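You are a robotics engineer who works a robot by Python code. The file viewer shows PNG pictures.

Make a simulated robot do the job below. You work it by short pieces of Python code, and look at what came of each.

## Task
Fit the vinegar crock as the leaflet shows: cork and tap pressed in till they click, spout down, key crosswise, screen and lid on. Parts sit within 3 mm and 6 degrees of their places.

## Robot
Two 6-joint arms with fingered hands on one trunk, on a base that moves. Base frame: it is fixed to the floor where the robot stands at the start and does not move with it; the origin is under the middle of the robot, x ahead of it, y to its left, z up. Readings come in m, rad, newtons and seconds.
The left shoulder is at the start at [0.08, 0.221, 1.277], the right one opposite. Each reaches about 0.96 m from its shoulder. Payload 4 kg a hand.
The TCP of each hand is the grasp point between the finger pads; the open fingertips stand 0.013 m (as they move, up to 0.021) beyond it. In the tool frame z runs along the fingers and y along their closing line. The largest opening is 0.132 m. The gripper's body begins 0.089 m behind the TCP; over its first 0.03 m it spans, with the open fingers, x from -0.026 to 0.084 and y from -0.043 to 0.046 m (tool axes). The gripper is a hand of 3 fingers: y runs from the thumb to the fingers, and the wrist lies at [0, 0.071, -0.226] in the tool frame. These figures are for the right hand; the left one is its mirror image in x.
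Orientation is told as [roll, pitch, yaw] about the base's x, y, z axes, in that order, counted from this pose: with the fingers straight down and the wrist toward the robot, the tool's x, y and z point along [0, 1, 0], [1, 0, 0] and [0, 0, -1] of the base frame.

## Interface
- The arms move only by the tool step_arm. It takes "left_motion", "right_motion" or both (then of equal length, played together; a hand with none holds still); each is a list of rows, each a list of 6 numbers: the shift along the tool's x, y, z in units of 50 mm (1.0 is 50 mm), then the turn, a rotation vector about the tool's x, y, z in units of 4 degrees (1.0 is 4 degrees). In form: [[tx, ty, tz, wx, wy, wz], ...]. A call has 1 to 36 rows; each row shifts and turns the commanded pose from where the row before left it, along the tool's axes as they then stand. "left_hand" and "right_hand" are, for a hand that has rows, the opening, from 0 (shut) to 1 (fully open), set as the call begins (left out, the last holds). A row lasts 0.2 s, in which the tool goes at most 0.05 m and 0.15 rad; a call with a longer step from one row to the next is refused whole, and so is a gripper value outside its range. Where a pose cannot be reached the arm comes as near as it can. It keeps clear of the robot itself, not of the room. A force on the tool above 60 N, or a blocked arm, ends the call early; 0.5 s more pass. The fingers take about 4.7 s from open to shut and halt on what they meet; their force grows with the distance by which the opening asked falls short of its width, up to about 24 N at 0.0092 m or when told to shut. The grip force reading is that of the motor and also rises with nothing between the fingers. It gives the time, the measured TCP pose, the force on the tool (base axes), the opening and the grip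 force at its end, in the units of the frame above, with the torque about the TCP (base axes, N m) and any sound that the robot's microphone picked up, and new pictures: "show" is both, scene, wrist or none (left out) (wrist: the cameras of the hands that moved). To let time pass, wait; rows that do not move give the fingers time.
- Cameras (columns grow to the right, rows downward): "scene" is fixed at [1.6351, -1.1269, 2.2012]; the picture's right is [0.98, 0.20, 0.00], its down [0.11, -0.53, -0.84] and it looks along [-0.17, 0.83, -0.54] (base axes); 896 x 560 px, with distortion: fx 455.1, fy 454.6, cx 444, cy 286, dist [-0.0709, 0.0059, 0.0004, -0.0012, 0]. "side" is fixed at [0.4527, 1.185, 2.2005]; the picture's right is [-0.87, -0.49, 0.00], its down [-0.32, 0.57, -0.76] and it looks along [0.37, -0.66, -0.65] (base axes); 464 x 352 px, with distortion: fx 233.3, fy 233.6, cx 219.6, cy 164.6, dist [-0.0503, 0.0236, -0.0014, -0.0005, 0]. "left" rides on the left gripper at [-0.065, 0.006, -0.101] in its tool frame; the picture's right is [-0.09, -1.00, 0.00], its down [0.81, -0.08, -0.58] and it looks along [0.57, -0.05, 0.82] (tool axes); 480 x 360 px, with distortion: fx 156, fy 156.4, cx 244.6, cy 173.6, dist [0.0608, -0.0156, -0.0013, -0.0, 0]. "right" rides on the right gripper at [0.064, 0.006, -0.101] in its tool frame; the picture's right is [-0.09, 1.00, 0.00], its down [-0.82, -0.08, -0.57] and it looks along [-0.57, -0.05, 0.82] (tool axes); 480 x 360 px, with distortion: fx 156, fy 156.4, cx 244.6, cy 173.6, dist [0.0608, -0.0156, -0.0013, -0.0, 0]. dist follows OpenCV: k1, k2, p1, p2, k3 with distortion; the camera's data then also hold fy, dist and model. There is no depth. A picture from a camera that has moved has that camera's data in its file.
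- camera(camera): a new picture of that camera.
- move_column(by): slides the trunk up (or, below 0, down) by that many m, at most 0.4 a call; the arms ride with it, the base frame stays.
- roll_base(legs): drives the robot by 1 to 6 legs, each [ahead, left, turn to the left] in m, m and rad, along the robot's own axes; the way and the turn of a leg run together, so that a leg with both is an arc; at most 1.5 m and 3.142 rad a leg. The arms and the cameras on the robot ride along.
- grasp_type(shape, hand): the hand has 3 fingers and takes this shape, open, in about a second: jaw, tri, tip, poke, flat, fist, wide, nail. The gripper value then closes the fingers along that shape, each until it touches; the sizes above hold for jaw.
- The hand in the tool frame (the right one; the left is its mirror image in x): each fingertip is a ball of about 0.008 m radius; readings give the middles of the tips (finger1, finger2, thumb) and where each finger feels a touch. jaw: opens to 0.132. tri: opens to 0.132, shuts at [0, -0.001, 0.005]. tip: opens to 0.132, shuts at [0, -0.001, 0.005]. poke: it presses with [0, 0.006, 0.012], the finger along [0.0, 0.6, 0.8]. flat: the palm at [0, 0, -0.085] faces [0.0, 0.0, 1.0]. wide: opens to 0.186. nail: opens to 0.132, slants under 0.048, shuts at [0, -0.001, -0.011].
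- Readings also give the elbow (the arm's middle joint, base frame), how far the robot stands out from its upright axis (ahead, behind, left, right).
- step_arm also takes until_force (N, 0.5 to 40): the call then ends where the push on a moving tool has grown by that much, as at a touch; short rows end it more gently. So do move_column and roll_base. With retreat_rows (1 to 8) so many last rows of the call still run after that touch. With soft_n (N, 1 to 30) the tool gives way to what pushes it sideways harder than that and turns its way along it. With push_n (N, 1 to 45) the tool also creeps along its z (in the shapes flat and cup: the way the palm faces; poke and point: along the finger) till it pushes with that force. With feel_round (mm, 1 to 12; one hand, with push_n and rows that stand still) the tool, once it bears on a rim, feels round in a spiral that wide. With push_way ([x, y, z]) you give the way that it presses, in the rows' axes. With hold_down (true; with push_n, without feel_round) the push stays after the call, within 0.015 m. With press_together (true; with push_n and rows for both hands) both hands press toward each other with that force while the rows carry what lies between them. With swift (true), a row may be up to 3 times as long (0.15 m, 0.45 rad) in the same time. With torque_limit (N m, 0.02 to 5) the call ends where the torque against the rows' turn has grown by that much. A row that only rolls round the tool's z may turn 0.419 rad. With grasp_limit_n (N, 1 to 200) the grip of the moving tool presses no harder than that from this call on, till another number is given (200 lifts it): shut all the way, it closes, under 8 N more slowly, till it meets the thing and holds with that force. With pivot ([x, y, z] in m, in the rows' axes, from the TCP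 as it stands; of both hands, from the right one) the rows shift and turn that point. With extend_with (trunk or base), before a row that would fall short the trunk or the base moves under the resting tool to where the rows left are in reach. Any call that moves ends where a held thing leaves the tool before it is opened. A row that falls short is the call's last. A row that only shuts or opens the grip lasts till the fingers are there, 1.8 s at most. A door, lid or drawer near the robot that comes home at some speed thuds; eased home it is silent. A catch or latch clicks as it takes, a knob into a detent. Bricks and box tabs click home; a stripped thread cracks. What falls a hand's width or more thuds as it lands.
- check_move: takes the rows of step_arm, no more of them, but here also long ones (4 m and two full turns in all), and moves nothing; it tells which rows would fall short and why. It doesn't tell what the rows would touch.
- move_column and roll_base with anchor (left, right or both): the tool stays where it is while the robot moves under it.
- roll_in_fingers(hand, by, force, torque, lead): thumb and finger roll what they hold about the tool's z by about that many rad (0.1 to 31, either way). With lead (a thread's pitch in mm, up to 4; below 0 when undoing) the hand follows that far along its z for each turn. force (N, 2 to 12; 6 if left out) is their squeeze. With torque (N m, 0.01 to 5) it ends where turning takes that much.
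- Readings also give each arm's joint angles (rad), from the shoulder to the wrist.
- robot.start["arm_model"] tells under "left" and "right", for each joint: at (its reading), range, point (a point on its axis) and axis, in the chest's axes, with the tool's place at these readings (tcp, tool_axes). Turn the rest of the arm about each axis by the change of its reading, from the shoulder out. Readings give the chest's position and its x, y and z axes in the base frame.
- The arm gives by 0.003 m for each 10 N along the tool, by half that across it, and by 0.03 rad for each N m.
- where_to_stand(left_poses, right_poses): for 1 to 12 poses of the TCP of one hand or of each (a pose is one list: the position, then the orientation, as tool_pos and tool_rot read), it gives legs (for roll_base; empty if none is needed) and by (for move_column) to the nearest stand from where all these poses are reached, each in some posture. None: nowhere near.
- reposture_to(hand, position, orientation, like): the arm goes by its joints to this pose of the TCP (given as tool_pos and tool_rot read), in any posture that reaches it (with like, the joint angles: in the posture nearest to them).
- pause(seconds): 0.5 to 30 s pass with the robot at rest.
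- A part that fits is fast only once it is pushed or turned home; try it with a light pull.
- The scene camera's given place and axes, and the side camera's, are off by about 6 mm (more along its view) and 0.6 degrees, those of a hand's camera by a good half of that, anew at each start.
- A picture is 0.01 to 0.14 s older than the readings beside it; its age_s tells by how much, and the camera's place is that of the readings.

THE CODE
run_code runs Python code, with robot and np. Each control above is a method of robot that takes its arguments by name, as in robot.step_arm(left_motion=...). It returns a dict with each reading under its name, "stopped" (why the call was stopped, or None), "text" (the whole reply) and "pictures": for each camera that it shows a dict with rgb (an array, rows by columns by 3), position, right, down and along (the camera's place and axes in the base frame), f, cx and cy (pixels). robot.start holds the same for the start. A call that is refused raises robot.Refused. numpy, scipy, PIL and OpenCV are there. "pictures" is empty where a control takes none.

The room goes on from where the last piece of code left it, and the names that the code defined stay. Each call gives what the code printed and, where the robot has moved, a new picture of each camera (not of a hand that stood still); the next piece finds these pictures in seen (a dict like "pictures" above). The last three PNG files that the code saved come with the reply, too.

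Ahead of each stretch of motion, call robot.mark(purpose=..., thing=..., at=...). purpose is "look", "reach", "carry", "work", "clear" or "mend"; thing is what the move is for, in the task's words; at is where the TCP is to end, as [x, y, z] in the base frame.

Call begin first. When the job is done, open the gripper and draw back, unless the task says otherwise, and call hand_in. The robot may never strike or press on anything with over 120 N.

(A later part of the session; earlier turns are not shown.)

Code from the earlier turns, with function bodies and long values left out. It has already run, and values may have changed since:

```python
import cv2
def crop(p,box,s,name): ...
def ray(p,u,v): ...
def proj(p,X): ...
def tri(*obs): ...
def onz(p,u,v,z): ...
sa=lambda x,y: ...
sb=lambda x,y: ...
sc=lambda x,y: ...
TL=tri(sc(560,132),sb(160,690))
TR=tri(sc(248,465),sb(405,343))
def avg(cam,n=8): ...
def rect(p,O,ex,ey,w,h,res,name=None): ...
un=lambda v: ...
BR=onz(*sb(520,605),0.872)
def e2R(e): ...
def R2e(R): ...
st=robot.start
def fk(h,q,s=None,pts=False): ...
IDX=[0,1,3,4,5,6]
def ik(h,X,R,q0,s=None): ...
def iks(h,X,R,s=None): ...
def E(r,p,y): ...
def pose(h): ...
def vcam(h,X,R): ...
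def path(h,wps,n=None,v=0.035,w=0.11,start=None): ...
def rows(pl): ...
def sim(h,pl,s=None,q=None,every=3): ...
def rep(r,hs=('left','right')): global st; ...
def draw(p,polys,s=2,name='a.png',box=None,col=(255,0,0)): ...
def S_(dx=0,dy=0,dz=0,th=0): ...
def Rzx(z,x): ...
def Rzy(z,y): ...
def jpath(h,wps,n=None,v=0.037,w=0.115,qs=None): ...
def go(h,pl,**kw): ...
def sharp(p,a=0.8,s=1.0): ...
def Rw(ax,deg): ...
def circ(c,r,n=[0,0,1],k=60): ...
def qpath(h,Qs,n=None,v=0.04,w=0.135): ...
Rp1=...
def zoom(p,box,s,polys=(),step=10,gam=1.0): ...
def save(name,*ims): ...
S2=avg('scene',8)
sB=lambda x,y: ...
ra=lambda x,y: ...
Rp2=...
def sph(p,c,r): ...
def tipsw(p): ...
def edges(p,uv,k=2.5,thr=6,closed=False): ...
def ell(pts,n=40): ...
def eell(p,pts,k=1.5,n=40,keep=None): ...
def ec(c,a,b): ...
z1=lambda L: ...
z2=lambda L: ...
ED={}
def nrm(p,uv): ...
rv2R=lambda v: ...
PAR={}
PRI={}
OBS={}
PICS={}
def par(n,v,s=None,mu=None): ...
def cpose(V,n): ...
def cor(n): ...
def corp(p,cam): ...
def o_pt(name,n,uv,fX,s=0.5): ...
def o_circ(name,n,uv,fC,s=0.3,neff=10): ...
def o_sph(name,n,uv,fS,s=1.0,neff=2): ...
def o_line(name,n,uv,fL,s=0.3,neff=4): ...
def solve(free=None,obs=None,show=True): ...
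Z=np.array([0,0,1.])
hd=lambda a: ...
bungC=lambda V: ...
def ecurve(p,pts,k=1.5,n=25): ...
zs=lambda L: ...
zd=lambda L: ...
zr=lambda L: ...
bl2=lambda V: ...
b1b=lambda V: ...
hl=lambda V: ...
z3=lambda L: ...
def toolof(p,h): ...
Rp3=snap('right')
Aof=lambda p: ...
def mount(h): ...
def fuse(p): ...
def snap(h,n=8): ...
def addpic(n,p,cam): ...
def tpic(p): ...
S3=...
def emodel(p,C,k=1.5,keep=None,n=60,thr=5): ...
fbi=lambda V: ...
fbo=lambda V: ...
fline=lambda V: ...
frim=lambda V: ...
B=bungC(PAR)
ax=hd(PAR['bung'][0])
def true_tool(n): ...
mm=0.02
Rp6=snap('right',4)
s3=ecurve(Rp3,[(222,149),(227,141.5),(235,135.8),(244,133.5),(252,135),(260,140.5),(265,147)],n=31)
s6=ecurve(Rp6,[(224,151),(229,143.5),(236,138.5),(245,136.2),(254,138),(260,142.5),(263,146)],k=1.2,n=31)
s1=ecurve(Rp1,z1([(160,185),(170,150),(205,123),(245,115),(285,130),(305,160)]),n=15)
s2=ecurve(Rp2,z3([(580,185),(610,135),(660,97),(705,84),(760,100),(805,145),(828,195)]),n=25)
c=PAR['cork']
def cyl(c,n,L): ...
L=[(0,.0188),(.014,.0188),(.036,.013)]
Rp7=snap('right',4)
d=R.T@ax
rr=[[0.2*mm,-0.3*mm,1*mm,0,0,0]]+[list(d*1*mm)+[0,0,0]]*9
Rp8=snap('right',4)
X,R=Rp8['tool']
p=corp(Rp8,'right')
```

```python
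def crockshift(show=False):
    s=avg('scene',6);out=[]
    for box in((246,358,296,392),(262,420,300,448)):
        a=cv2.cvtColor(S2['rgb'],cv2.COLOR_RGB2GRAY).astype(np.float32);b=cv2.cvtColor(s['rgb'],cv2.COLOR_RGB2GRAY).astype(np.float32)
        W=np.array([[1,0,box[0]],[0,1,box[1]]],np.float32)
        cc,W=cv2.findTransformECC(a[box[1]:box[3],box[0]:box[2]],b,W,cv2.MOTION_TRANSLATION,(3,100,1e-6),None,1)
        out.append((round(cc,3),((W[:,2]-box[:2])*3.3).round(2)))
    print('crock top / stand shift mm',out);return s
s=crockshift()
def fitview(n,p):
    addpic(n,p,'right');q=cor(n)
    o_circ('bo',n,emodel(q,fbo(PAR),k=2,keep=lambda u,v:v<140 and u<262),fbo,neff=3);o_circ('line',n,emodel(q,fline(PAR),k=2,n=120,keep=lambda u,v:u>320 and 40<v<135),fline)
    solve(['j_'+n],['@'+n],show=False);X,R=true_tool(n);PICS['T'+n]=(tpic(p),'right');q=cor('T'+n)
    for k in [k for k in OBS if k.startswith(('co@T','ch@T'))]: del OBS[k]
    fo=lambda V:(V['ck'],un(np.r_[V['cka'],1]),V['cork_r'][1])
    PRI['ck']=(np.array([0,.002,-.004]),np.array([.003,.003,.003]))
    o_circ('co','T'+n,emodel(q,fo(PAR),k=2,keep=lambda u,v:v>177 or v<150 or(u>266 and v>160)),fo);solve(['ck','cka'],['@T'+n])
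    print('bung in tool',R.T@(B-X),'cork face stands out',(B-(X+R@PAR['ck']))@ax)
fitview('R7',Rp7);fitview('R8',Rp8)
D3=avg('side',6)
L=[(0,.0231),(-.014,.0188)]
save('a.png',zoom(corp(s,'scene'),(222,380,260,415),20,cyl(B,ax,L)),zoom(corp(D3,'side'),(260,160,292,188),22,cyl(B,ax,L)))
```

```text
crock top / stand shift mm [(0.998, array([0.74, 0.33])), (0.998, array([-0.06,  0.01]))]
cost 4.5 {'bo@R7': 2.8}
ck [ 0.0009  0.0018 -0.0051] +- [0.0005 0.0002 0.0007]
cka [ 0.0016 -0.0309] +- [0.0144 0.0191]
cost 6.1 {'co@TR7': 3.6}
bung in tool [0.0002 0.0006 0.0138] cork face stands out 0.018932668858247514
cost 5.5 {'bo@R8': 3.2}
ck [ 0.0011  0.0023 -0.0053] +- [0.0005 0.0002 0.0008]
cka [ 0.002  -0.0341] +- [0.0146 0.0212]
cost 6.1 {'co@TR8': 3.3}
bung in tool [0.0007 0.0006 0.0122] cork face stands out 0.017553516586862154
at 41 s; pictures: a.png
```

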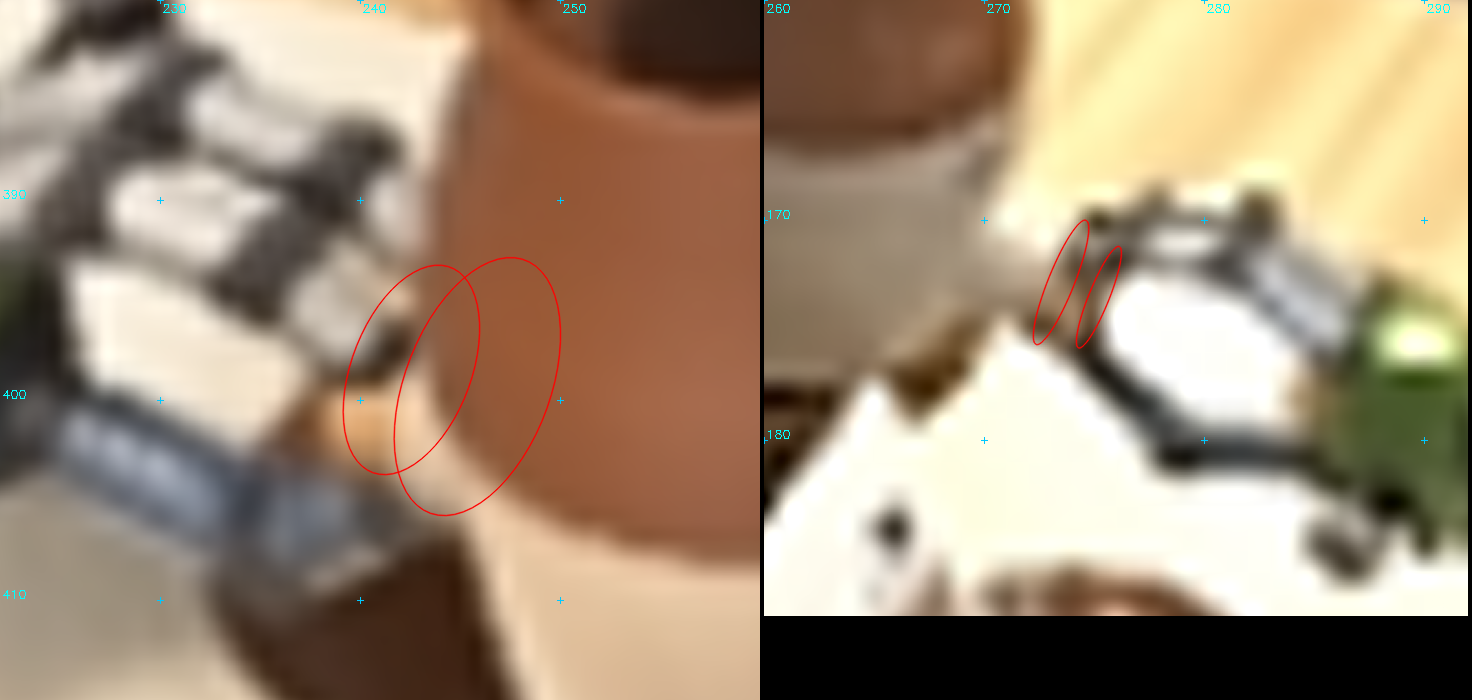

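```python
X,R=true_tool('R8');RI=Rzy(ax,Z)
face=B-ax*0.0176
Xn=face-RI@np.array([0,0.0023,-0.0008])
rr=[[0]*6]*2+rows(path('right',[(Xn,RI)],n=3,start=(X,R)));print(np.array(rr).sum(0)*[50,50,50,4,4,4])
robot.mark(purpose='work',thing='cork',at=(Xn+ax*.004).tolist())
rep(robot.step_arm(right_motion=rr,right_hand=0.33),('right',))
r=rep(robot.step_arm(right_motion=[[0]*6]*3,right_hand=0.0),('right',))
Rp9=snap('right',4);fitview('R9',Rp9)
save('a.png',zoom(cor('R9'),(180,80,350,200),7,polys=[circ(B,.0231,ax),circ(fline(PAR)[0],PAR['line'][1])]))
```

```text
[ 1.0239 -1.164  -4.694   1.8495 -1.1855 -0.1592]
t 43.8 stopped: None
right [ 0.7001 -0.1542  0.9973] [-152.3  -89.6  148.9] F [-0.9, 0.4, -0.5] T [0.0, 0.0, 0.02] w 0.0434 gf 0.1 q [-0.201, 0.059, 0.0, 1.484, -0.311, -0.703, 0.405]
  right joints allow a turn about the tool's z of : [2.443, -2.967]
t 45.5 stopped: None
right [ 0.7004 -0.1542  0.9976] [-157.7  -89.4  154.4] F [1.3, -1.5, 2.6] T [-0.02, -0.05, -0.02] w 0.0305 gf 24.3 q [-0.201, 0.059, 0.0, 1.482, -0.312, -0.702, 0.407]
  left_mean force : [0.03, 0.01, 0.11]
  right_mean force : [0.31, -0.08, 1.45]
  right_touch : [[0.0078, 0.0189, 0.0051], [-0.0079, 0.019, 0.0055], [0.0, -0.0147, 0.003]]
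  right joints allow a turn about the tool's z of : [2.443, -2.967]
cost 2.1 {}
ck [ 0.0003  0.0021 -0.0033] +- [0.0005 0.0002 0.0008]
cka [ 0.0009 -0.0122] +- [0.0151 0.016 ]
cost 10.4 {'co@TR9': 5.5}
bung in tool [-0.001   0.0022  0.0148] cork face stands out 0.018065129948373875
at 46 s; pictures: scene, right, side, a.png
```

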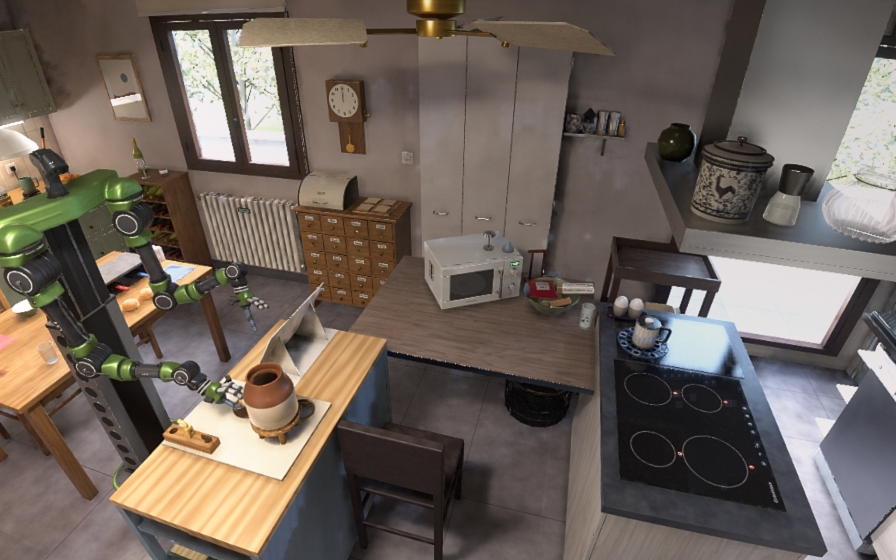

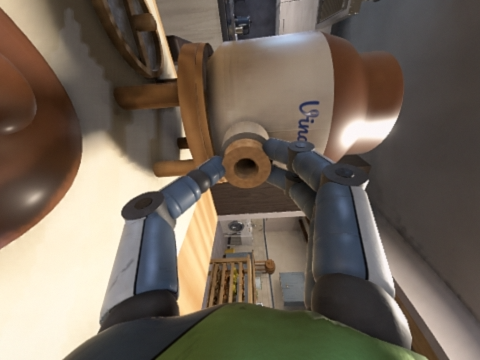

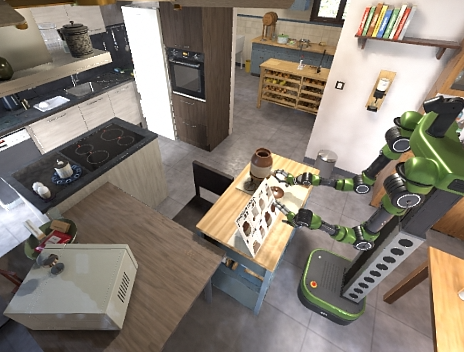

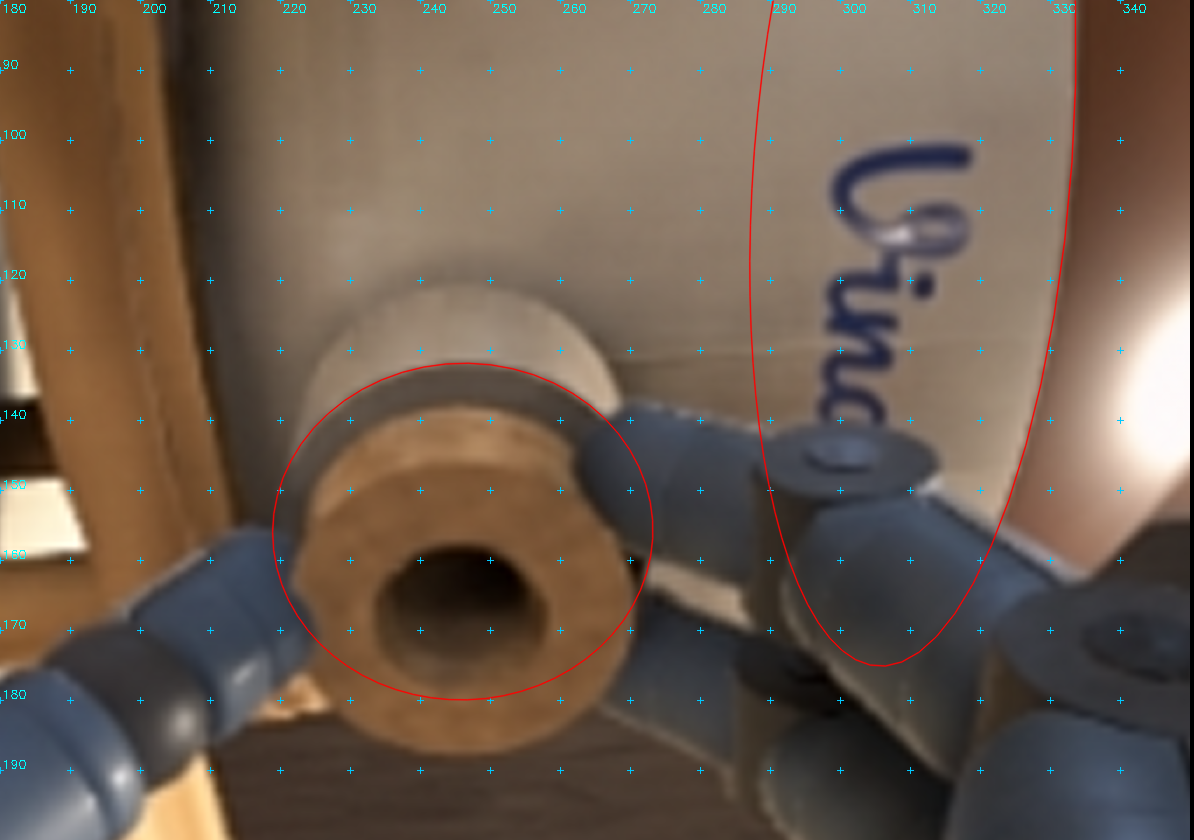

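```python
rr=[[0,0.3*mm,1.5*mm,0,0,0]]+[[0,0,1.5*mm,0,0,0]]*3+[[0,0,1*mm,0,0,0]]*4+[[0]*6]*2
r=rep(robot.step_arm(right_motion=rr),('right',))
Rp10=snap('right',4);s=crockshift();fitview('R10',Rp10);print(st['right_fingertips'])
save('a.png',zoom(cor('R10'),(150,20,420,200),4.5,polys=[circ(B,.0231,ax),circ(fline(PAR)[0],PAR['line'][1])],step=20))
```

```text
t 47.6 stopped: None
right [ 0.7024 -0.1538  0.9997] [-165.4  -89.2  162.3] F [-14.9, 0.8, 2.4] T [-0.06, -0.36, 0.02] w 0.0308 gf 24.2 q [-0.199, 0.07, 0.0, 1.464, -0.314, -0.689, 0.407]
  left_mean force : [-0.06, 0.17, 0.22]
  right_mean force : [-14.78, 0.89, 2.62]
  right_touch : [[0.0088, 0.0197, 0.0086], [-0.0086, 0.0188, 0.0086], [0.0012, -0.0157, 0.0031]]
  right joints allow a turn about the tool's z of : [2.443, -2.967]
crock top / stand shift mm [(0.997, array([0.76, 0.32])), (0.998, array([-0.12,  0.16]))]
cost 3.2 {}
ck [-0.0001  0.0016 -0.003 ] +- [0.0005 0.0002 0.0008]
cka [-0.0035 -0.0113] +- [0.0149 0.0168]
cost 8.8 {'co@TR10': 5.1}
bung in tool [-0.001   0.0012  0.0134] cork face stands out 0.01641117163540221
[[0.0122, 0.0233, 0.0044], [-0.0114, 0.0225, 0.0046], [-0.0001, -0.0224, 0.0028]]
at 48 s; pictures: scene, right, side, a.png
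```

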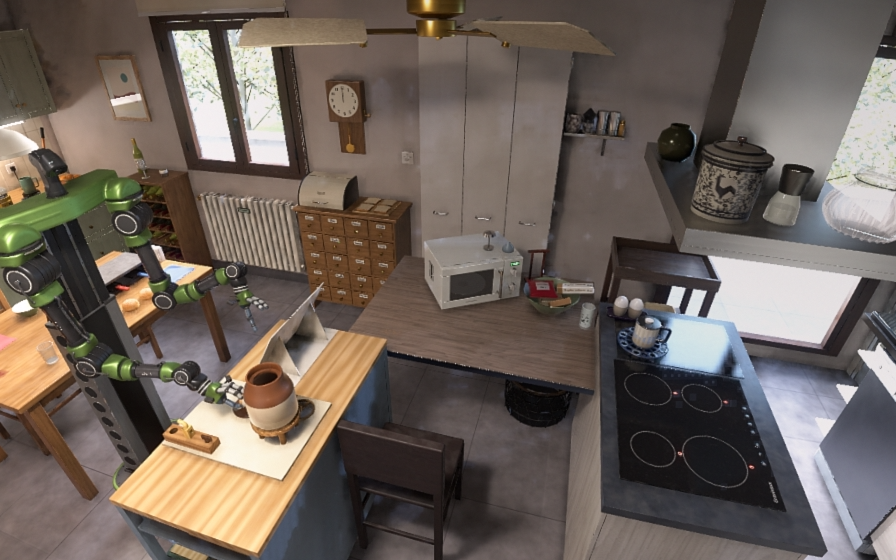

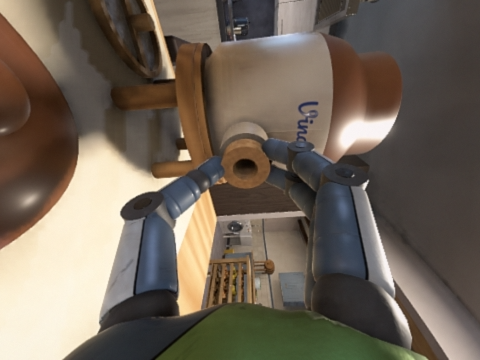

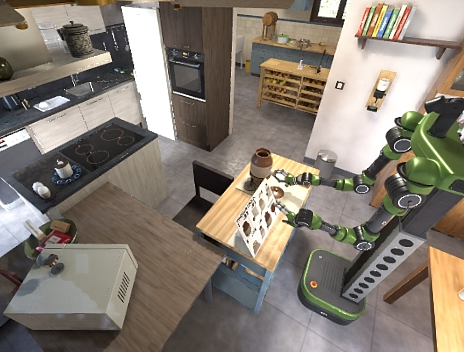

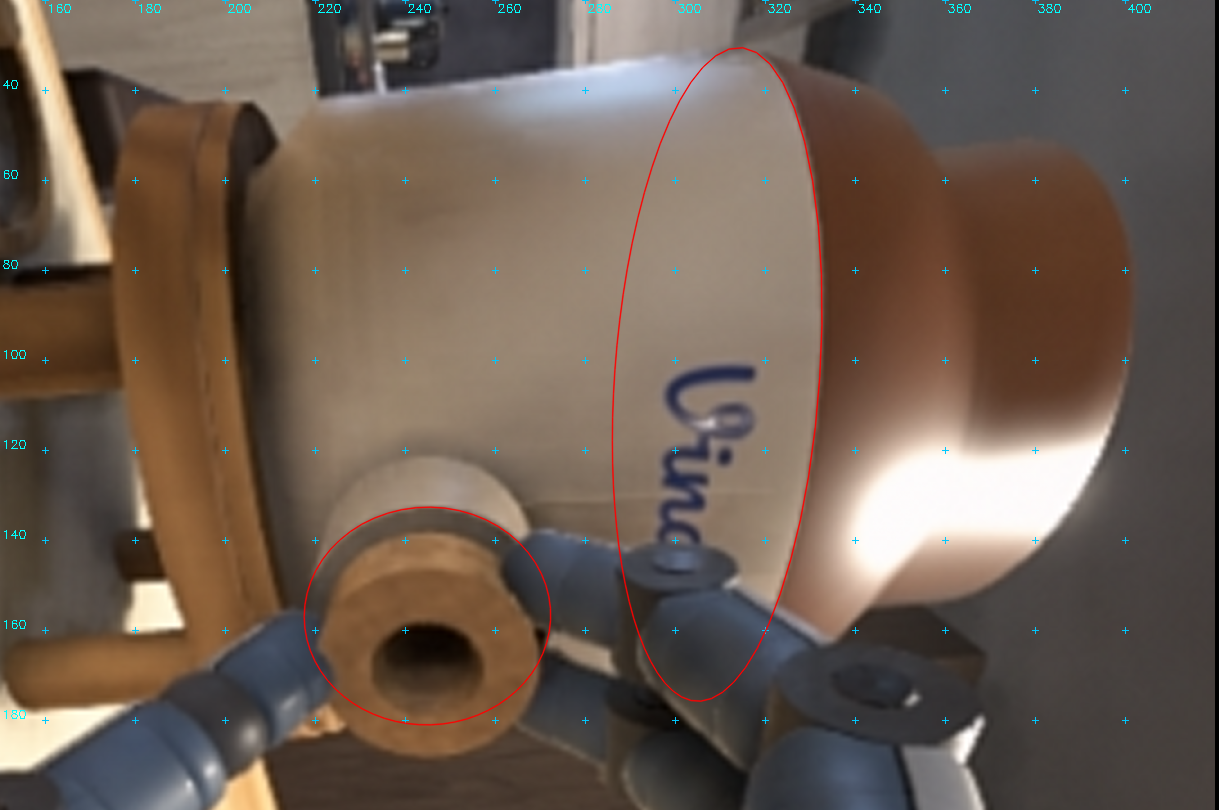

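```python
rr=[[0,0,-3*mm,0,0,0],[0,0,-3*mm,0,0,0],[0,0,-2*mm,0,0,0],[0,0,-3*mm,0,0,0],[0,-.5*mm,-7*mm,0,0,0],[-.5*mm,-1*mm,-8*mm,0,0,0]]
rep(robot.step_arm(right_motion=rr,right_hand=0.31),('right',))
rep(robot.step_arm(right_motion=[[0]*6],right_hand=0.0),('right',));print(st['right_fingertips'])
Rp11=snap('right',4);X,R=Rp11['tool'];print(R.T@(B-X))
save('a.png',zoom(corp(Rp11,'right'),(180,80,350,200),7,polys=[circ(B,.0231,ax),circ(B-.016*ax,.0188,ax)]))
```

```text
t 49.3 stopped: None
right [ 0.6836 -0.154   0.9956] [-149.9  -89.7  146.4] F [0.1, 0.0, 0.1] T [-0.04, -0.01, -0.06] w 0.0406 gf 0.1 q [-0.208, 0.019, 0.0, 1.527, -0.318, -0.709, 0.414]
  right joints allow a turn about the tool's z of : [2.443, -2.967]
t 51.4 stopped: None
right [ 0.6837 -0.1539  0.9956] [-150.2  -89.6  147.1] F [0.4, 0.6, 0.0] T [0.0, 0.0, -0.01] w 0.0 gf 4.9 q [-0.208, 0.017, 0.0, 1.527, -0.318, -0.709, 0.414]
  left_mean force : [0.01, 0.1, 0.14]
  right_mean force : [0.09, -0.05, 0.15]
  right joints allow a turn about the tool's z of : [2.443, -2.967]
[[0.0118, 0.0032, 0.0044], [-0.0117, 0.0025, 0.0042], [0.0001, -0.0017, 0.0024]]
[0.0014 0.0037 0.032 ]
at 51 s; pictures: scene, right, side, a.png
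```

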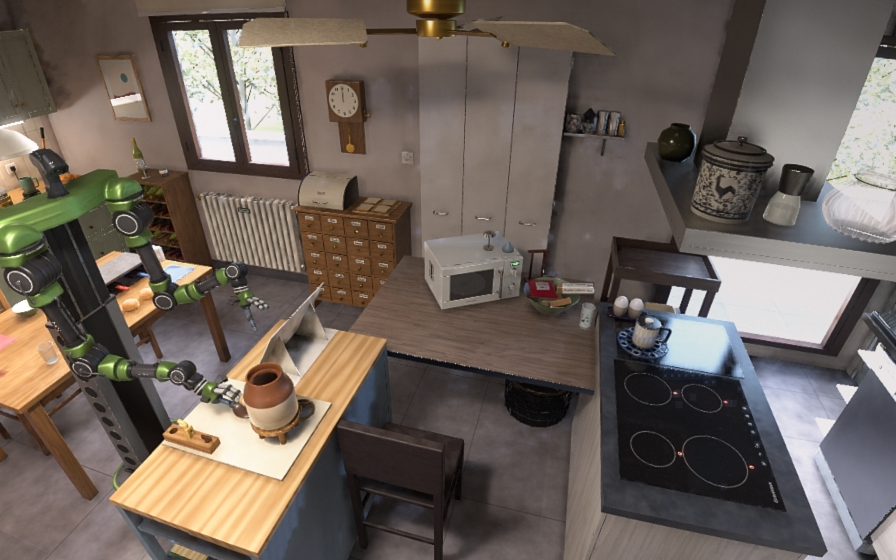

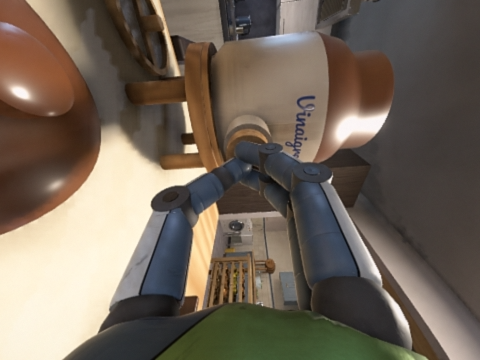

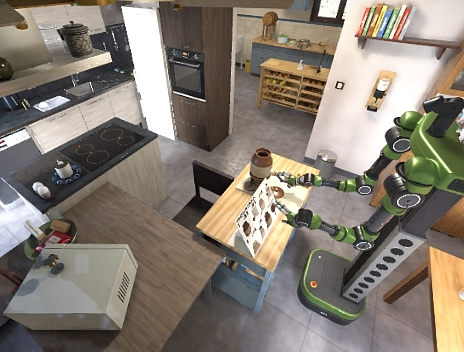

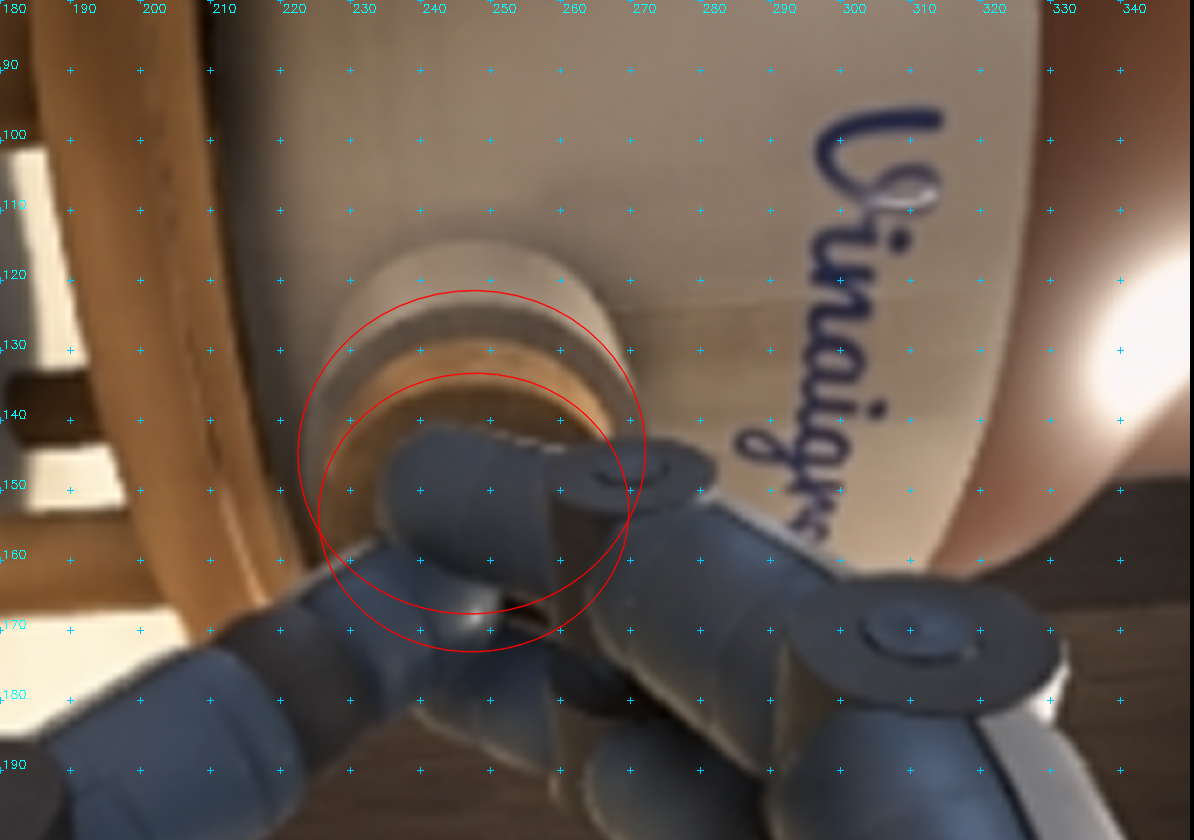

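```python
robot.mark(purpose='work',thing='cork',at=(B-ax*0.026).tolist())
rr=[[0,0,2*mm,0,0,0]]*5+[[0,0,1.5*mm,0,0,0]]*4+[[0]*6]*2
r=rep(robot.step_arm(right_motion=rr),('right',))
Rp12=snap('right',4);s=crockshift();print(st['right_fingertips']);X,R=Rp12['tool'];print(R.T@(B-X))
save('a.png',zoom(corp(Rp12,'right'),(180,80,350,200),7,polys=[circ(B,.0231,ax),circ(B-.016*ax,.0188,ax)]))
```

```text
t 54.2 stopped: None
right [ 0.69   -0.1544  0.9982] [ 175.3  -89.5 -178.7] F [-21.7, 1.6, 4.7] T [-0.09, -0.08, -0.08] w 0.0 gf 3.4 q [-0.204, 0.04, 0.0, 1.499, -0.316, -0.703, 0.417]
  left_mean force : [0.15, -0.01, -0.05]
  right_mean force : [-21.7, 1.33, 5.57]
  right_touch : [[0.0114, 0.0012, 0.0088], [-0.0121, 0.0011, 0.0112], None]
  right joints allow a turn about the tool's z of : [2.443, -2.967]
  heard : snap
crock top / stand shift mm [(0.998, array([0.71, 0.31])), (0.998, array([-0.19,  0.19]))]
[[0.012, 0.0028, 0.0033], [-0.0121, 0.0033, 0.0031], [0.0002, -0.0039, 0.0019]]
[0.0008 0.0026 0.0269]
at 54 s; pictures: scene, right, left, side, a.png
```

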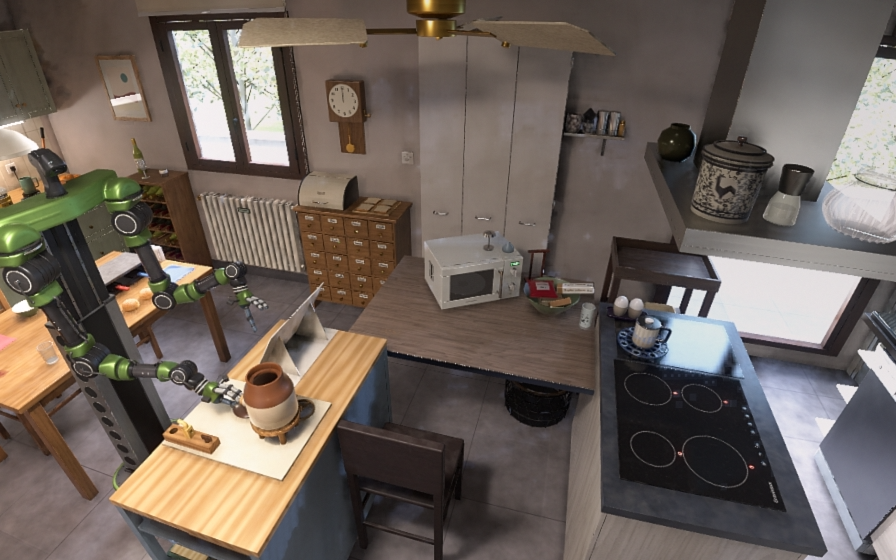

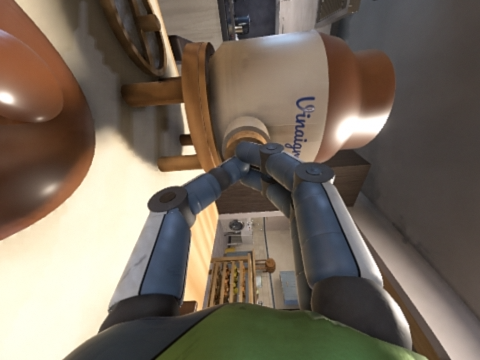

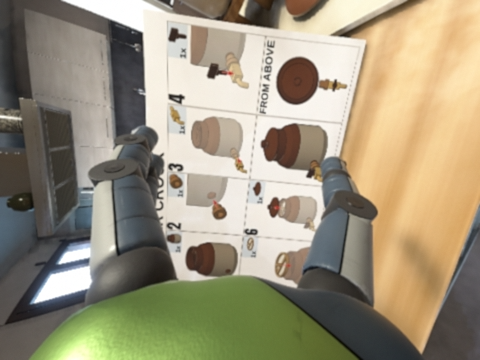

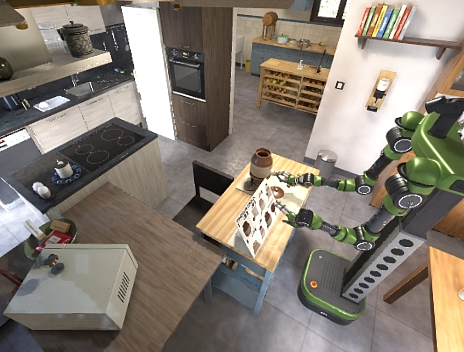

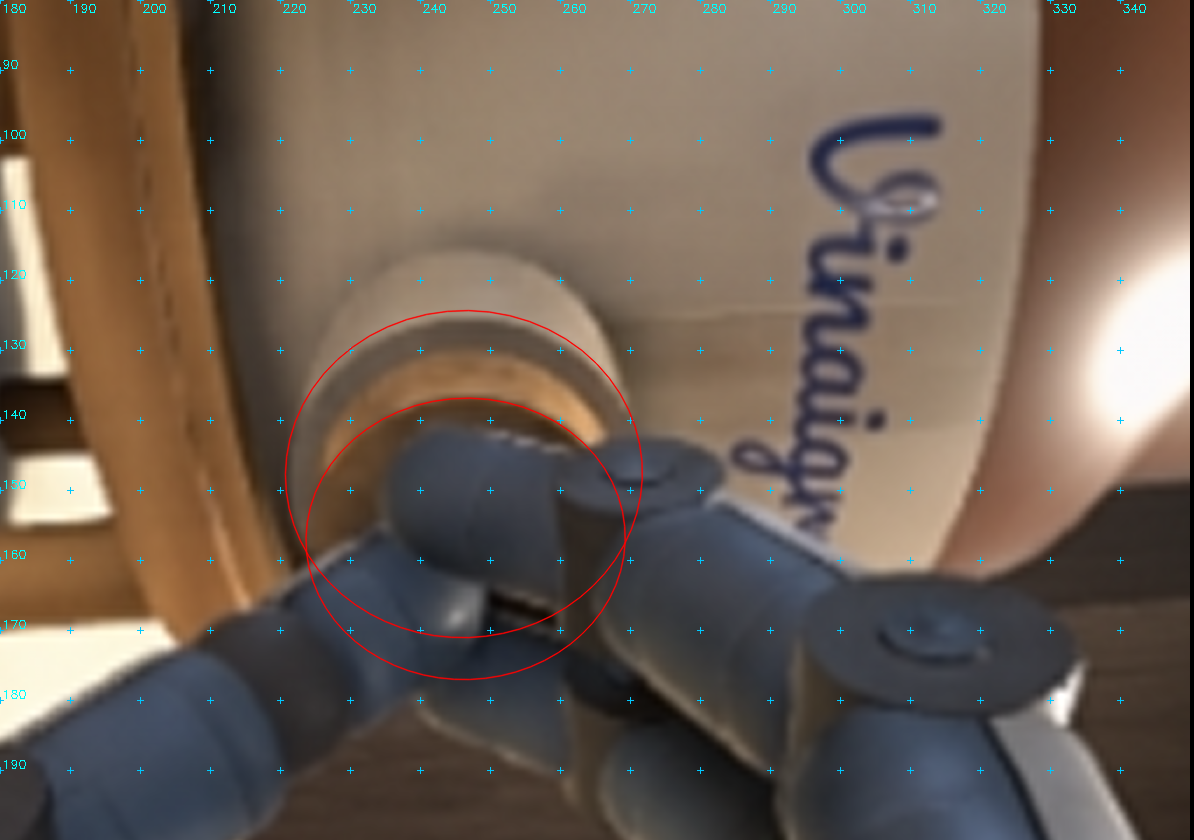

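```python
robot.mark(purpose='clear',thing='cork',at=(B-ax*0.07).tolist())
rr=[[0,0,-a*mm,0,0,0] for a in(6,10,14,14,8)]
rep(robot.step_arm(right_motion=rr,right_hand=0.45),('right',))
Rp13=snap('right');X,R=Rp13['tool'];print(R.T@(B-X))
save('a.png',zoom(corp(Rp13,'right'),(200,85,300,175),10,polys=[circ(B,.0231,ax),circ(B-.014*ax,.0188,ax),circ(B-.014*ax,.0094,ax)]))
p=cor('R1');zb=PAR['bl1'][2]
print('tap base',onz(p,210.3,52.5,zb),onz(p,212.6,75,zb))
for z in(.95,.955,.96): print(z,onz(p,203.3,62.5,z),onz(p,206,86.8,z),onz(p,184.3,85,z))
print(tri((cor('S'),*sB(283,188)[1:]),(p,182.2,48.4)))
for dz in(.21,.27):
    print('dz',dz);s=S_(dz=dz)
    for n,X,R in[('tap',[.548,-.285,.95],E(0,0,-93.6)),('lift',[.548,-.285,.99],E(0,0,-93.6)),('ins',[.665,-.152,1.0],Rzx(ax,Z)),('key90',[.623,-.29,.93],E(0,0,86.4)),('key-90',[.623,-.29,.97],E(0,0,-93.6)),('keyins',[.676,-.152,1.035],E(0,0,176.4)),('keyins up',[.676,-.152,1.08],E(0,0,176.4)),('keyins tilt',[.676,-.152,1.035],Rw([1,0,0],20)@E(0,0,176.4)),('keyins tilt-',[.676,-.152,1.035],Rw([1,0,0],-20)@E(0,0,176.4))]:
        print(n,[q[IDX].round(2) for q in iks('right',X,R,s)])
```

```text
t 55.7 stopped: None
right [ 0.6484 -0.1509  0.9975] [ 141.6  -89.8 -144.8] F [0.9, 0.7, -0.5] T [0.0, -0.01, -0.02] w 0.0606 gf 0.1 q [-0.237, -0.075, 0.0, 1.63, -0.34, -0.73, 0.454]
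  right joints allow a turn about the tool's z of : [2.443, -2.967]
[-0.0007  0.0026  0.0665]
tap base [ 0.5361 -0.2706  0.9092] [ 0.5602 -0.2718  0.9092]
0.95 [ 0.5374 -0.2725  0.95  ] [ 0.5614 -0.2743  0.95  ] [ 0.5597 -0.3003  0.95  ]
0.955 [ 0.5363 -0.2714  0.955 ] [ 0.5598 -0.2732  0.955 ] [ 0.5581 -0.2985  0.955 ]
0.96 [ 0.5353 -0.2702  0.96  ] [ 0.5581 -0.272   0.96  ] [ 0.5565 -0.2967  0.96  ]
(array([ 0.5211, -0.2826,  0.9791]), [0.0001, 0.0001])
dz 0.21
tap [array([ 0.28,  0.28,  1.51, -2.42,  1.88, -1.59]), array([ 0.28,  0.28,  1.51,  0.72, -1.88,  1.55])]
lift [array([ 0.28,  0.3 ,  1.61, -2.39,  1.96, -1.51]), array([ 0.28,  0.3 ,  1.61,  0.75, -1.96,  1.63])]
ins [array([-0.04, -0.02,  1.38, -1.26,  0.63,  2.77]), array([-0.04, -0.02,  1.38,  1.88, -0.63, -0.37])]
key90 [array([-0.  ,  0.47,  1.17, -0.7 , -1.67, -1.57]), array([-0.  ,  0.47,  1.18,  2.44,  1.67,  1.58])]
key-90 [array([ 0.25,  0.5 ,  1.24, -2.43,  1.82, -1.61]), array([ 0.25,  0.5 ,  1.24,  0.71, -1.82,  1.54])]
keyins [array([-0.14,  0.45,  1.5 , -0.14, -1.27, -2.95])]
keyins up [array([-0.14,  0.49,  1.58, -0.13, -1.38, -2.96])]
keyins tilt [array([ 0.01,  0.43,  1.5 ,  0.25, -1.23, -2.96])]
keyins tilt- [array([-0.28,  0.49,  1.4 , -0.51, -1.28, -2.94]), array([-0.28,  0.49,  1.4 ,  2.64,  1.28,  0.2 ])]
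dz 0.27
tap [array([ 0.28,  0.28,  1.35, -2.45,  1.75, -1.71]), array([ 0.28,  0.28,  1.35,  0.69, -1.75,  1.43])]
lift [array([ 0.28,  0.27,  1.46, -2.43,  1.84, -1.63]), array([ 0.28,  0.27,  1.46,  0.71, -1.84,  1.51])]
ins [array([-0.04,  0.05,  1.1 , -1.03,  0.72,  2.47]), array([-0.04,  0.05,  1.1 ,  2.11, -0.72, -0.67])]
key90 [array([-0.  ,  0.5 ,  0.95, -0.7 , -1.52, -1.44]), array([-0.  ,  0.5 ,  0.95,  2.44,  1.52,  1.7 ])]
key-90 [array([ 0.25,  0.5 ,  1.06, -2.45,  1.69, -1.72]), array([ 0.25,  0.5 ,  1.06,  0.69, -1.69,  1.42])]
keyins [array([-0.14,  0.42,  1.38, -0.14, -1.12, -2.92])]
keyins up [array([-0.14,  0.44,  1.47, -0.14, -1.23, -2.94])]
keyins tilt [array([ 0.01,  0.4 ,  1.37,  0.26, -1.07, -3.  ])]
keyins tilt- [array([-0.28,  0.47,  1.26, -0.54, -1.14, -2.85]), array([-0.28,  0.47,  1.27,  2.6 ,  1.14,  0.29])]
at 56 s; pictures: scene, right, left, side, a.png
```

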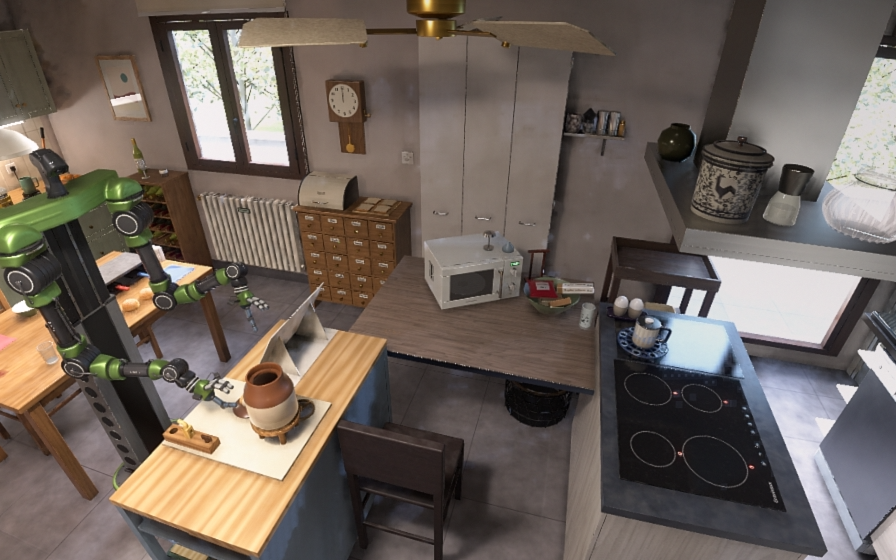

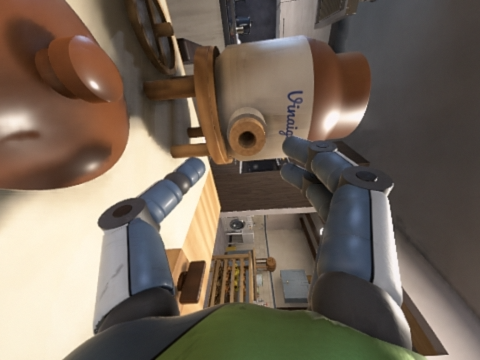

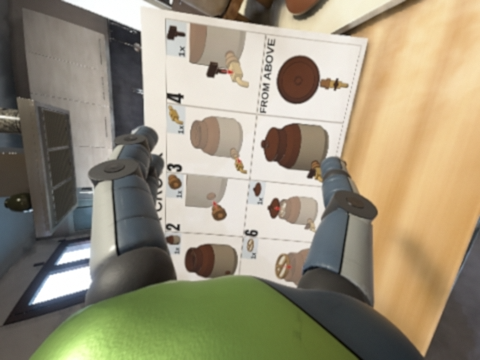

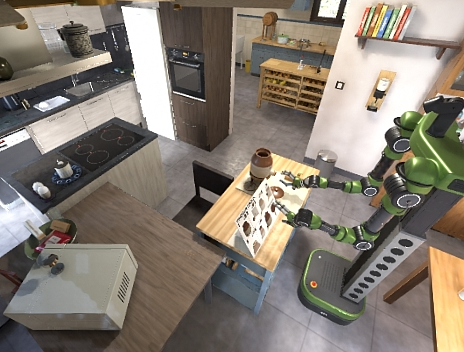

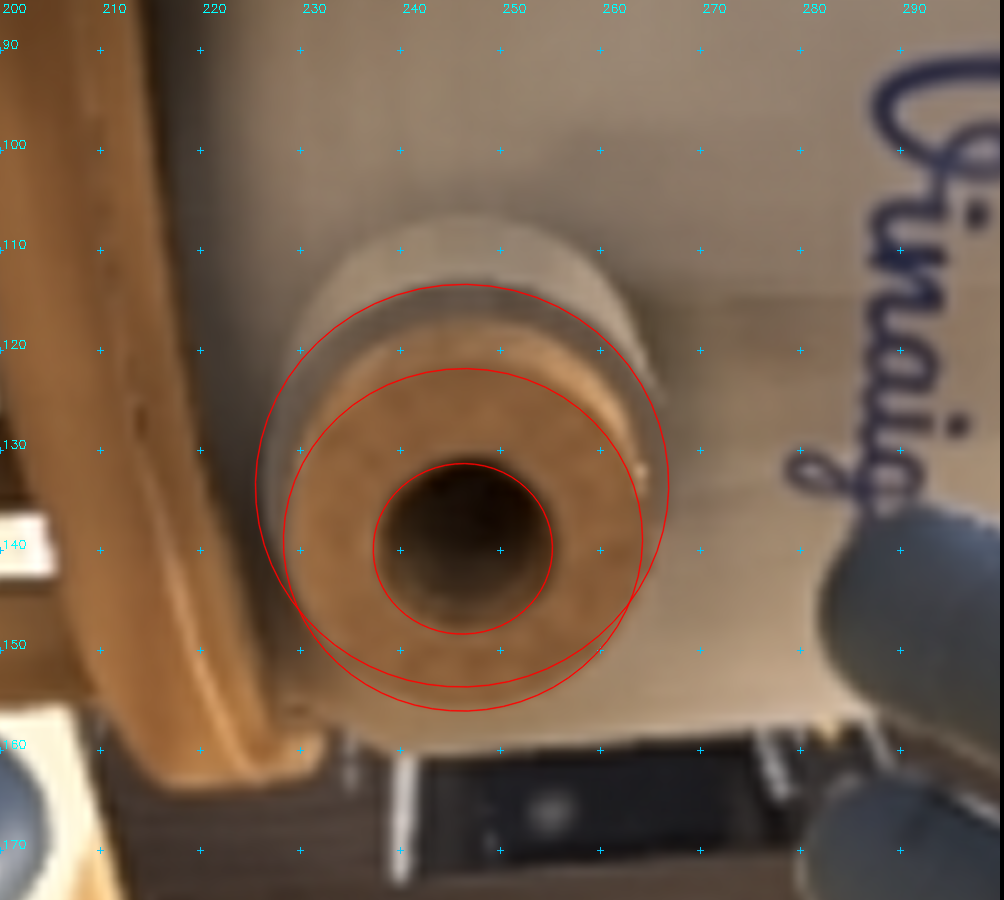

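```python
def onpl(p,u,v,c,n):
    o,d=ray(p,u,v);n=np.array(n,float);return o+d*((np.array(c)-o)@n)/(d@n)
T=corp(tpic(Rp13),'right')
for nm,L in(('w.06',[(322,146,.021),(369,178,.022),(121,212,.011),(176,182,.008)]),('w.031',[(302,146,.021),(346,174,.022),(144,203,.011),(198,177,.008)]),('w0',[(269,147,.021),(311,172,.022),(171,197,.011),(222,177,.008)])):
    print(nm,[onpl(T,u,v,[x,0,0],[1,0,0]).round(3) for u,v,x in L])
def handpts(w,h='right'):
    out=[]
    def cap(a,b,r,n=5): out.extend([np.r_[np.array(a)*(1-t)+np.array(b)*t,r] for t in np.linspace(0,1,n)])
    yf=np.interp(w,[0,.031,.06,.132],[.040,.056,.065,.07]);yt=np.interp(w,[0,.031,.06,.132],[.043,.055,.063,.07])
    for x in(-.012,.012):
        cap([x,.008+w/2,.005],[x,yf,-.032],.009);cap([x,yf,-.032],[x,.033,-.09],.012)
    cap([0,-.009-w/2,.004],[0,-yt,-.035],.009);cap([0,-yt,-.035],[0,-.03,-.09],.013)
    cap([0,-.018,-.112],[0,.02,-.112],.028);cap([0,0,-.14],[0,.071,-.226],.045)
    sg=1 if h=='right' else -1
    cap([sg*.03,.006,-.115],[sg*.068,.006,-.112],.022)
    return np.array(out)
def dseg(P_,a,b):
    a=np.array(a);b=np.array(b);t=np.clip((P_-a)@(b-a)/((b-a)@(b-a)),0,1);return np.linalg.norm(P_-a-t[:,None]*(b-a),axis=1)
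def drev(P_,c,prof):
    Q=np.c_[np.linalg.norm(P_[:,:2]-c,axis=1),P_[:,2]];cn=(np.array(prof)*1000).astype(np.float32)
    return np.array([-cv2.pointPolygonTest(cn,(float(a*1000),float(b*1000)),True)/1000 for a,b in Q])
def drect(P_,O,a,b):
    d=P_-O;s=np.clip(d@a/(a@a),0,1);t=np.clip(d@b/(b@b),0,1);return np.linalg.norm(d-s[:,None]*a-t[:,None]*b,axis=1)
OB={'crock':lambda Q:drev(Q,PAR['crock'],[(0,.935),(.09,.935),(.09,.965),(.085,.965),(.085,1.085),(.077,1.108),(.058,1.125),(.058,1.157),(0,1.157)]),
'table':lambda Q:np.where(Q[:,0]>.44,Q[:,2]-.874,np.hypot(Q[:,0]-.44,np.maximum(0,Q[:,2]-.874))),
'boss':lambda Q:dseg(Q,B+ax*.004,B+ax*.03)-.024,
'tap':lambda Q:np.minimum(dseg(Q,[.547,-.285,.91],[.547,-.285,.945])-.016,np.minimum(dseg(Q,[.547,-.285,.94],[.547,-.285,.975]),dseg(Q,[.545,-.285,.979],[.524,-.283,.979]))-.008),
'key':lambda Q:dseg(Q,[.605,-.289,.925],[.64,-.291,.925])-.01,
'lid':lambda Q:drev(Q,PAR['lid'][:2],[(0,.874),(.065,.874),(.065,.888),(.017,.90),(.017,.922),(0,.922)]),
'leaflet':lambda Q:drect(Q,TL[0]-[.008,-.008,0],TR[0]-TL[0],BR-TR[0])}
def clear(h,pl,w):
    out={}
    for i,(X,R) in enumerate(pl):
        H=handpts(w,h);Q=X+H[:,:3]@R.T
        for k,f in OB.items():
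            d=(f(Q)-H[:,3]).min()
            if k not in out or d<out[k][0]: out[k]=(round(float(d),3),i)
    print(out)
RT=E(0,0,-93.6)
pl=jpath('right',[(np.array([.575,-.255,1.035]),Rw([0,1,0],-28)@E(0,0,-68)),(np.array([.555,-.285,.995]),Rw([0,1,0],-8)@RT)]);sim('right',pl);clear('right',pl,.06);print(robot.check_move(right_motion=rows(pl))['text'])
```

```text
w.06 [array([ 0.021,  0.048, -0.017]), array([ 0.022,  0.053, -0.05 ]), array([ 0.011, -0.058, -0.049]), array([ 0.008, -0.041, -0.024])]
w.031 [array([ 0.021,  0.038, -0.015]), array([ 0.022,  0.047, -0.047]), array([ 0.011, -0.049, -0.044]), array([ 0.008, -0.028, -0.021])]
w0 [array([ 0.021,  0.018, -0.012]), array([ 0.022,  0.033, -0.043]), array([ 0.011, -0.037, -0.041]), array([ 0.008, -0.012, -0.023])]
0 [ 0.648 -0.151  0.998] q [-0.24 -0.07  1.62 -0.34 -0.73  0.45] e 0.000 elb [ 0.09 -0.22  1.11] wr [ 0.42 -0.14  1.07]
3 [ 0.65  -0.176  0.994] q [-0.19 -0.05  1.67 -0.22 -0.88  0.46] e 0.000 elb [ 0.1  -0.22  1.11] wr [ 0.43 -0.15  1.09]
6 [ 0.64  -0.205  0.986] q [-0.1  -0.01  1.75  0.01 -1.18  0.49] e 0.000 elb [ 0.11 -0.22  1.11] wr [ 0.45 -0.18  1.13]
9 [ 0.619 -0.214  0.986] q [-0.01  0.03  1.81  0.25 -1.47  0.58] e 0.000 elb [ 0.13 -0.22  1.11] wr [ 0.47 -0.22  1.17]
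12 [ 0.592 -0.219  1.   ] q [ 0.1   0.09  1.85  0.5  -1.75  0.74] e 0.000 elb [ 0.15 -0.23  1.12] wr [ 0.48 -0.26  1.2 ]
15 [ 0.575 -0.248  1.03 ] q [ 0.22  0.16  1.86  0.7  -1.93  1.04] e 0.000 elb [ 0.18 -0.24  1.12] wr [ 0.49 -0.31  1.24]
18 [ 0.567 -0.275  1.02 ] q [ 0.27  0.21  1.79  0.75 -1.92  1.33] e 0.000 elb [ 0.19 -0.25  1.13] wr [ 0.51 -0.34  1.24]
21 [ 0.556 -0.284  0.996] q [ 0.29  0.24  1.7   0.76 -1.89  1.54] e 0.000 elb [ 0.2  -0.26  1.13] wr [ 0.52 -0.35  1.22]
22 [ 0.555 -0.285  0.995] q [ 0.3   0.24  1.69  0.76 -1.89  1.55] e 0.000 elb [ 0.2  -0.26  1.13] wr [ 0.52 -0.36  1.22]
{'crock': (0.072, 3), 'table': (0.047, 0), 'boss': (0.036, 3), 'tap': (0.021, 21), 'key': (0.066, 22), 'lid': (0.035, 0), 'leaflet': (0.149, 0)}
every row is in reach
right fingertips at the last pose, as now bent (base frame): [[0.564, -0.324, 0.99], [0.541, -0.322, 0.987], [0.558, -0.245, 0.99]]
at 56 s; pictures: scene, side
```

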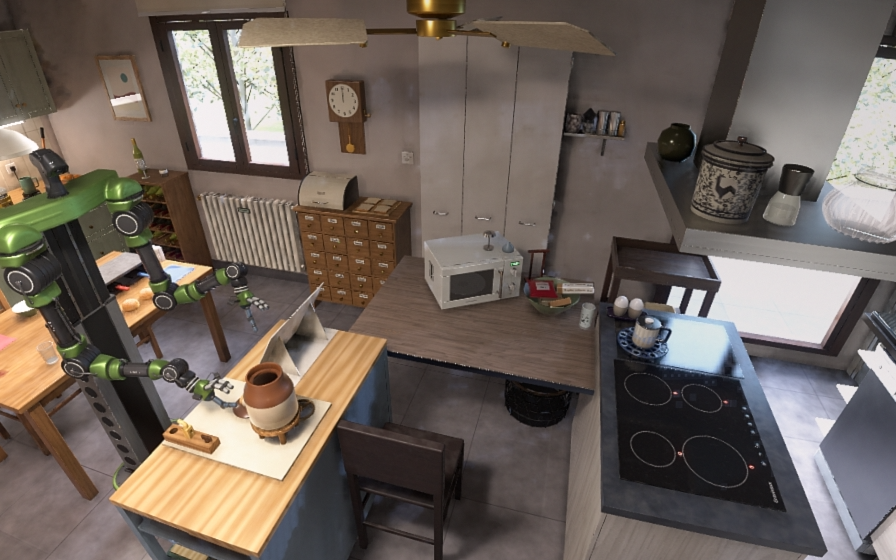

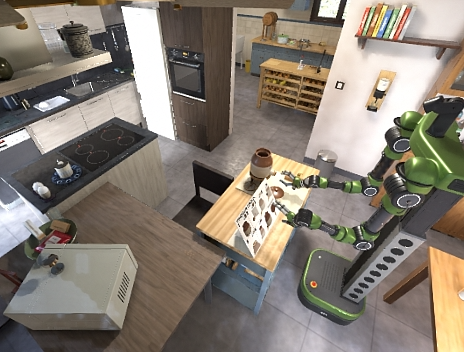

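```python
def handpts(w,h='right'):
    out=[]
    def cap(a,b,r,n=4): out.extend([np.r_[np.array(a)*(1-t)+np.array(b)*t,r] for t in np.linspace(0,1,n)])
    W=[0,.031,.06,.132];f=lambda L:np.interp(w,W,L)
    for x in(-.012,.012):
        a=[x,.008+w/2,.005];b=[x,f([.02,.038,.049,.072]),-.016];c=[x,f([.034,.047,.054,.066]),-.048]
        cap(a,b,.0085);cap(b,c,.0105);cap(c,[x,.033,-.095],.012)
    a=[0,-.009-w/2,.004];b=[0,-f([.014,.029,.042,.068]),-.022];c=[0,-f([.037,.049,.058,.068]),-.047]
    cap(a,b,.0085);cap(b,c,.011);cap(c,[0,-.03,-.095],.013)
    cap([0,-.018,-.112],[0,.02,-.112],.028);cap([0,0,-.145],[0,.071,-.226],.045)
    sg=1 if h=='right' else -1
    cap([sg*.03,.006,-.115],[sg*.068,.006,-.112],.022)
    return np.array(out)
robot.mark(purpose='reach',thing='tap',at=[.547,-.285,.938])
pl=jpath('right',[(np.array([.582,-.25,1.025]),Rw([0,1,0],-28)@E(0,0,-68)),(np.array([.553,-.285,.99]),Rw([0,1,0],-6)@RT)]);clear('right',pl,.06)
if go('right',pl):
    Rp14=snap('right');save('a.png',zoom(Rp14,(195,110,295,205),11))
```

```text
{'crock': (0.072, 4), 'table': (0.052, 0), 'boss': (0.035, 3), 'tap': (0.02, 20), 'key': (0.063, 20), 'lid': (0.043, 0), 'leaflet': (0.149, 0)}
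t 60.5 stopped: None
right [ 0.5522 -0.2854  0.9888] [  6.2   0.4 -93.4] F [0.0, -1.1, 0.0] T [0.03, 0.01, -0.02] w 0.0605 gf 0.0 q [0.297, 0.243, 0.0, 1.676, 0.757, -1.901, 1.557]
  right joints allow a turn about the tool's z of : [1.396, -0.175]
at 61 s; pictures: scene, right, side, a.png
```

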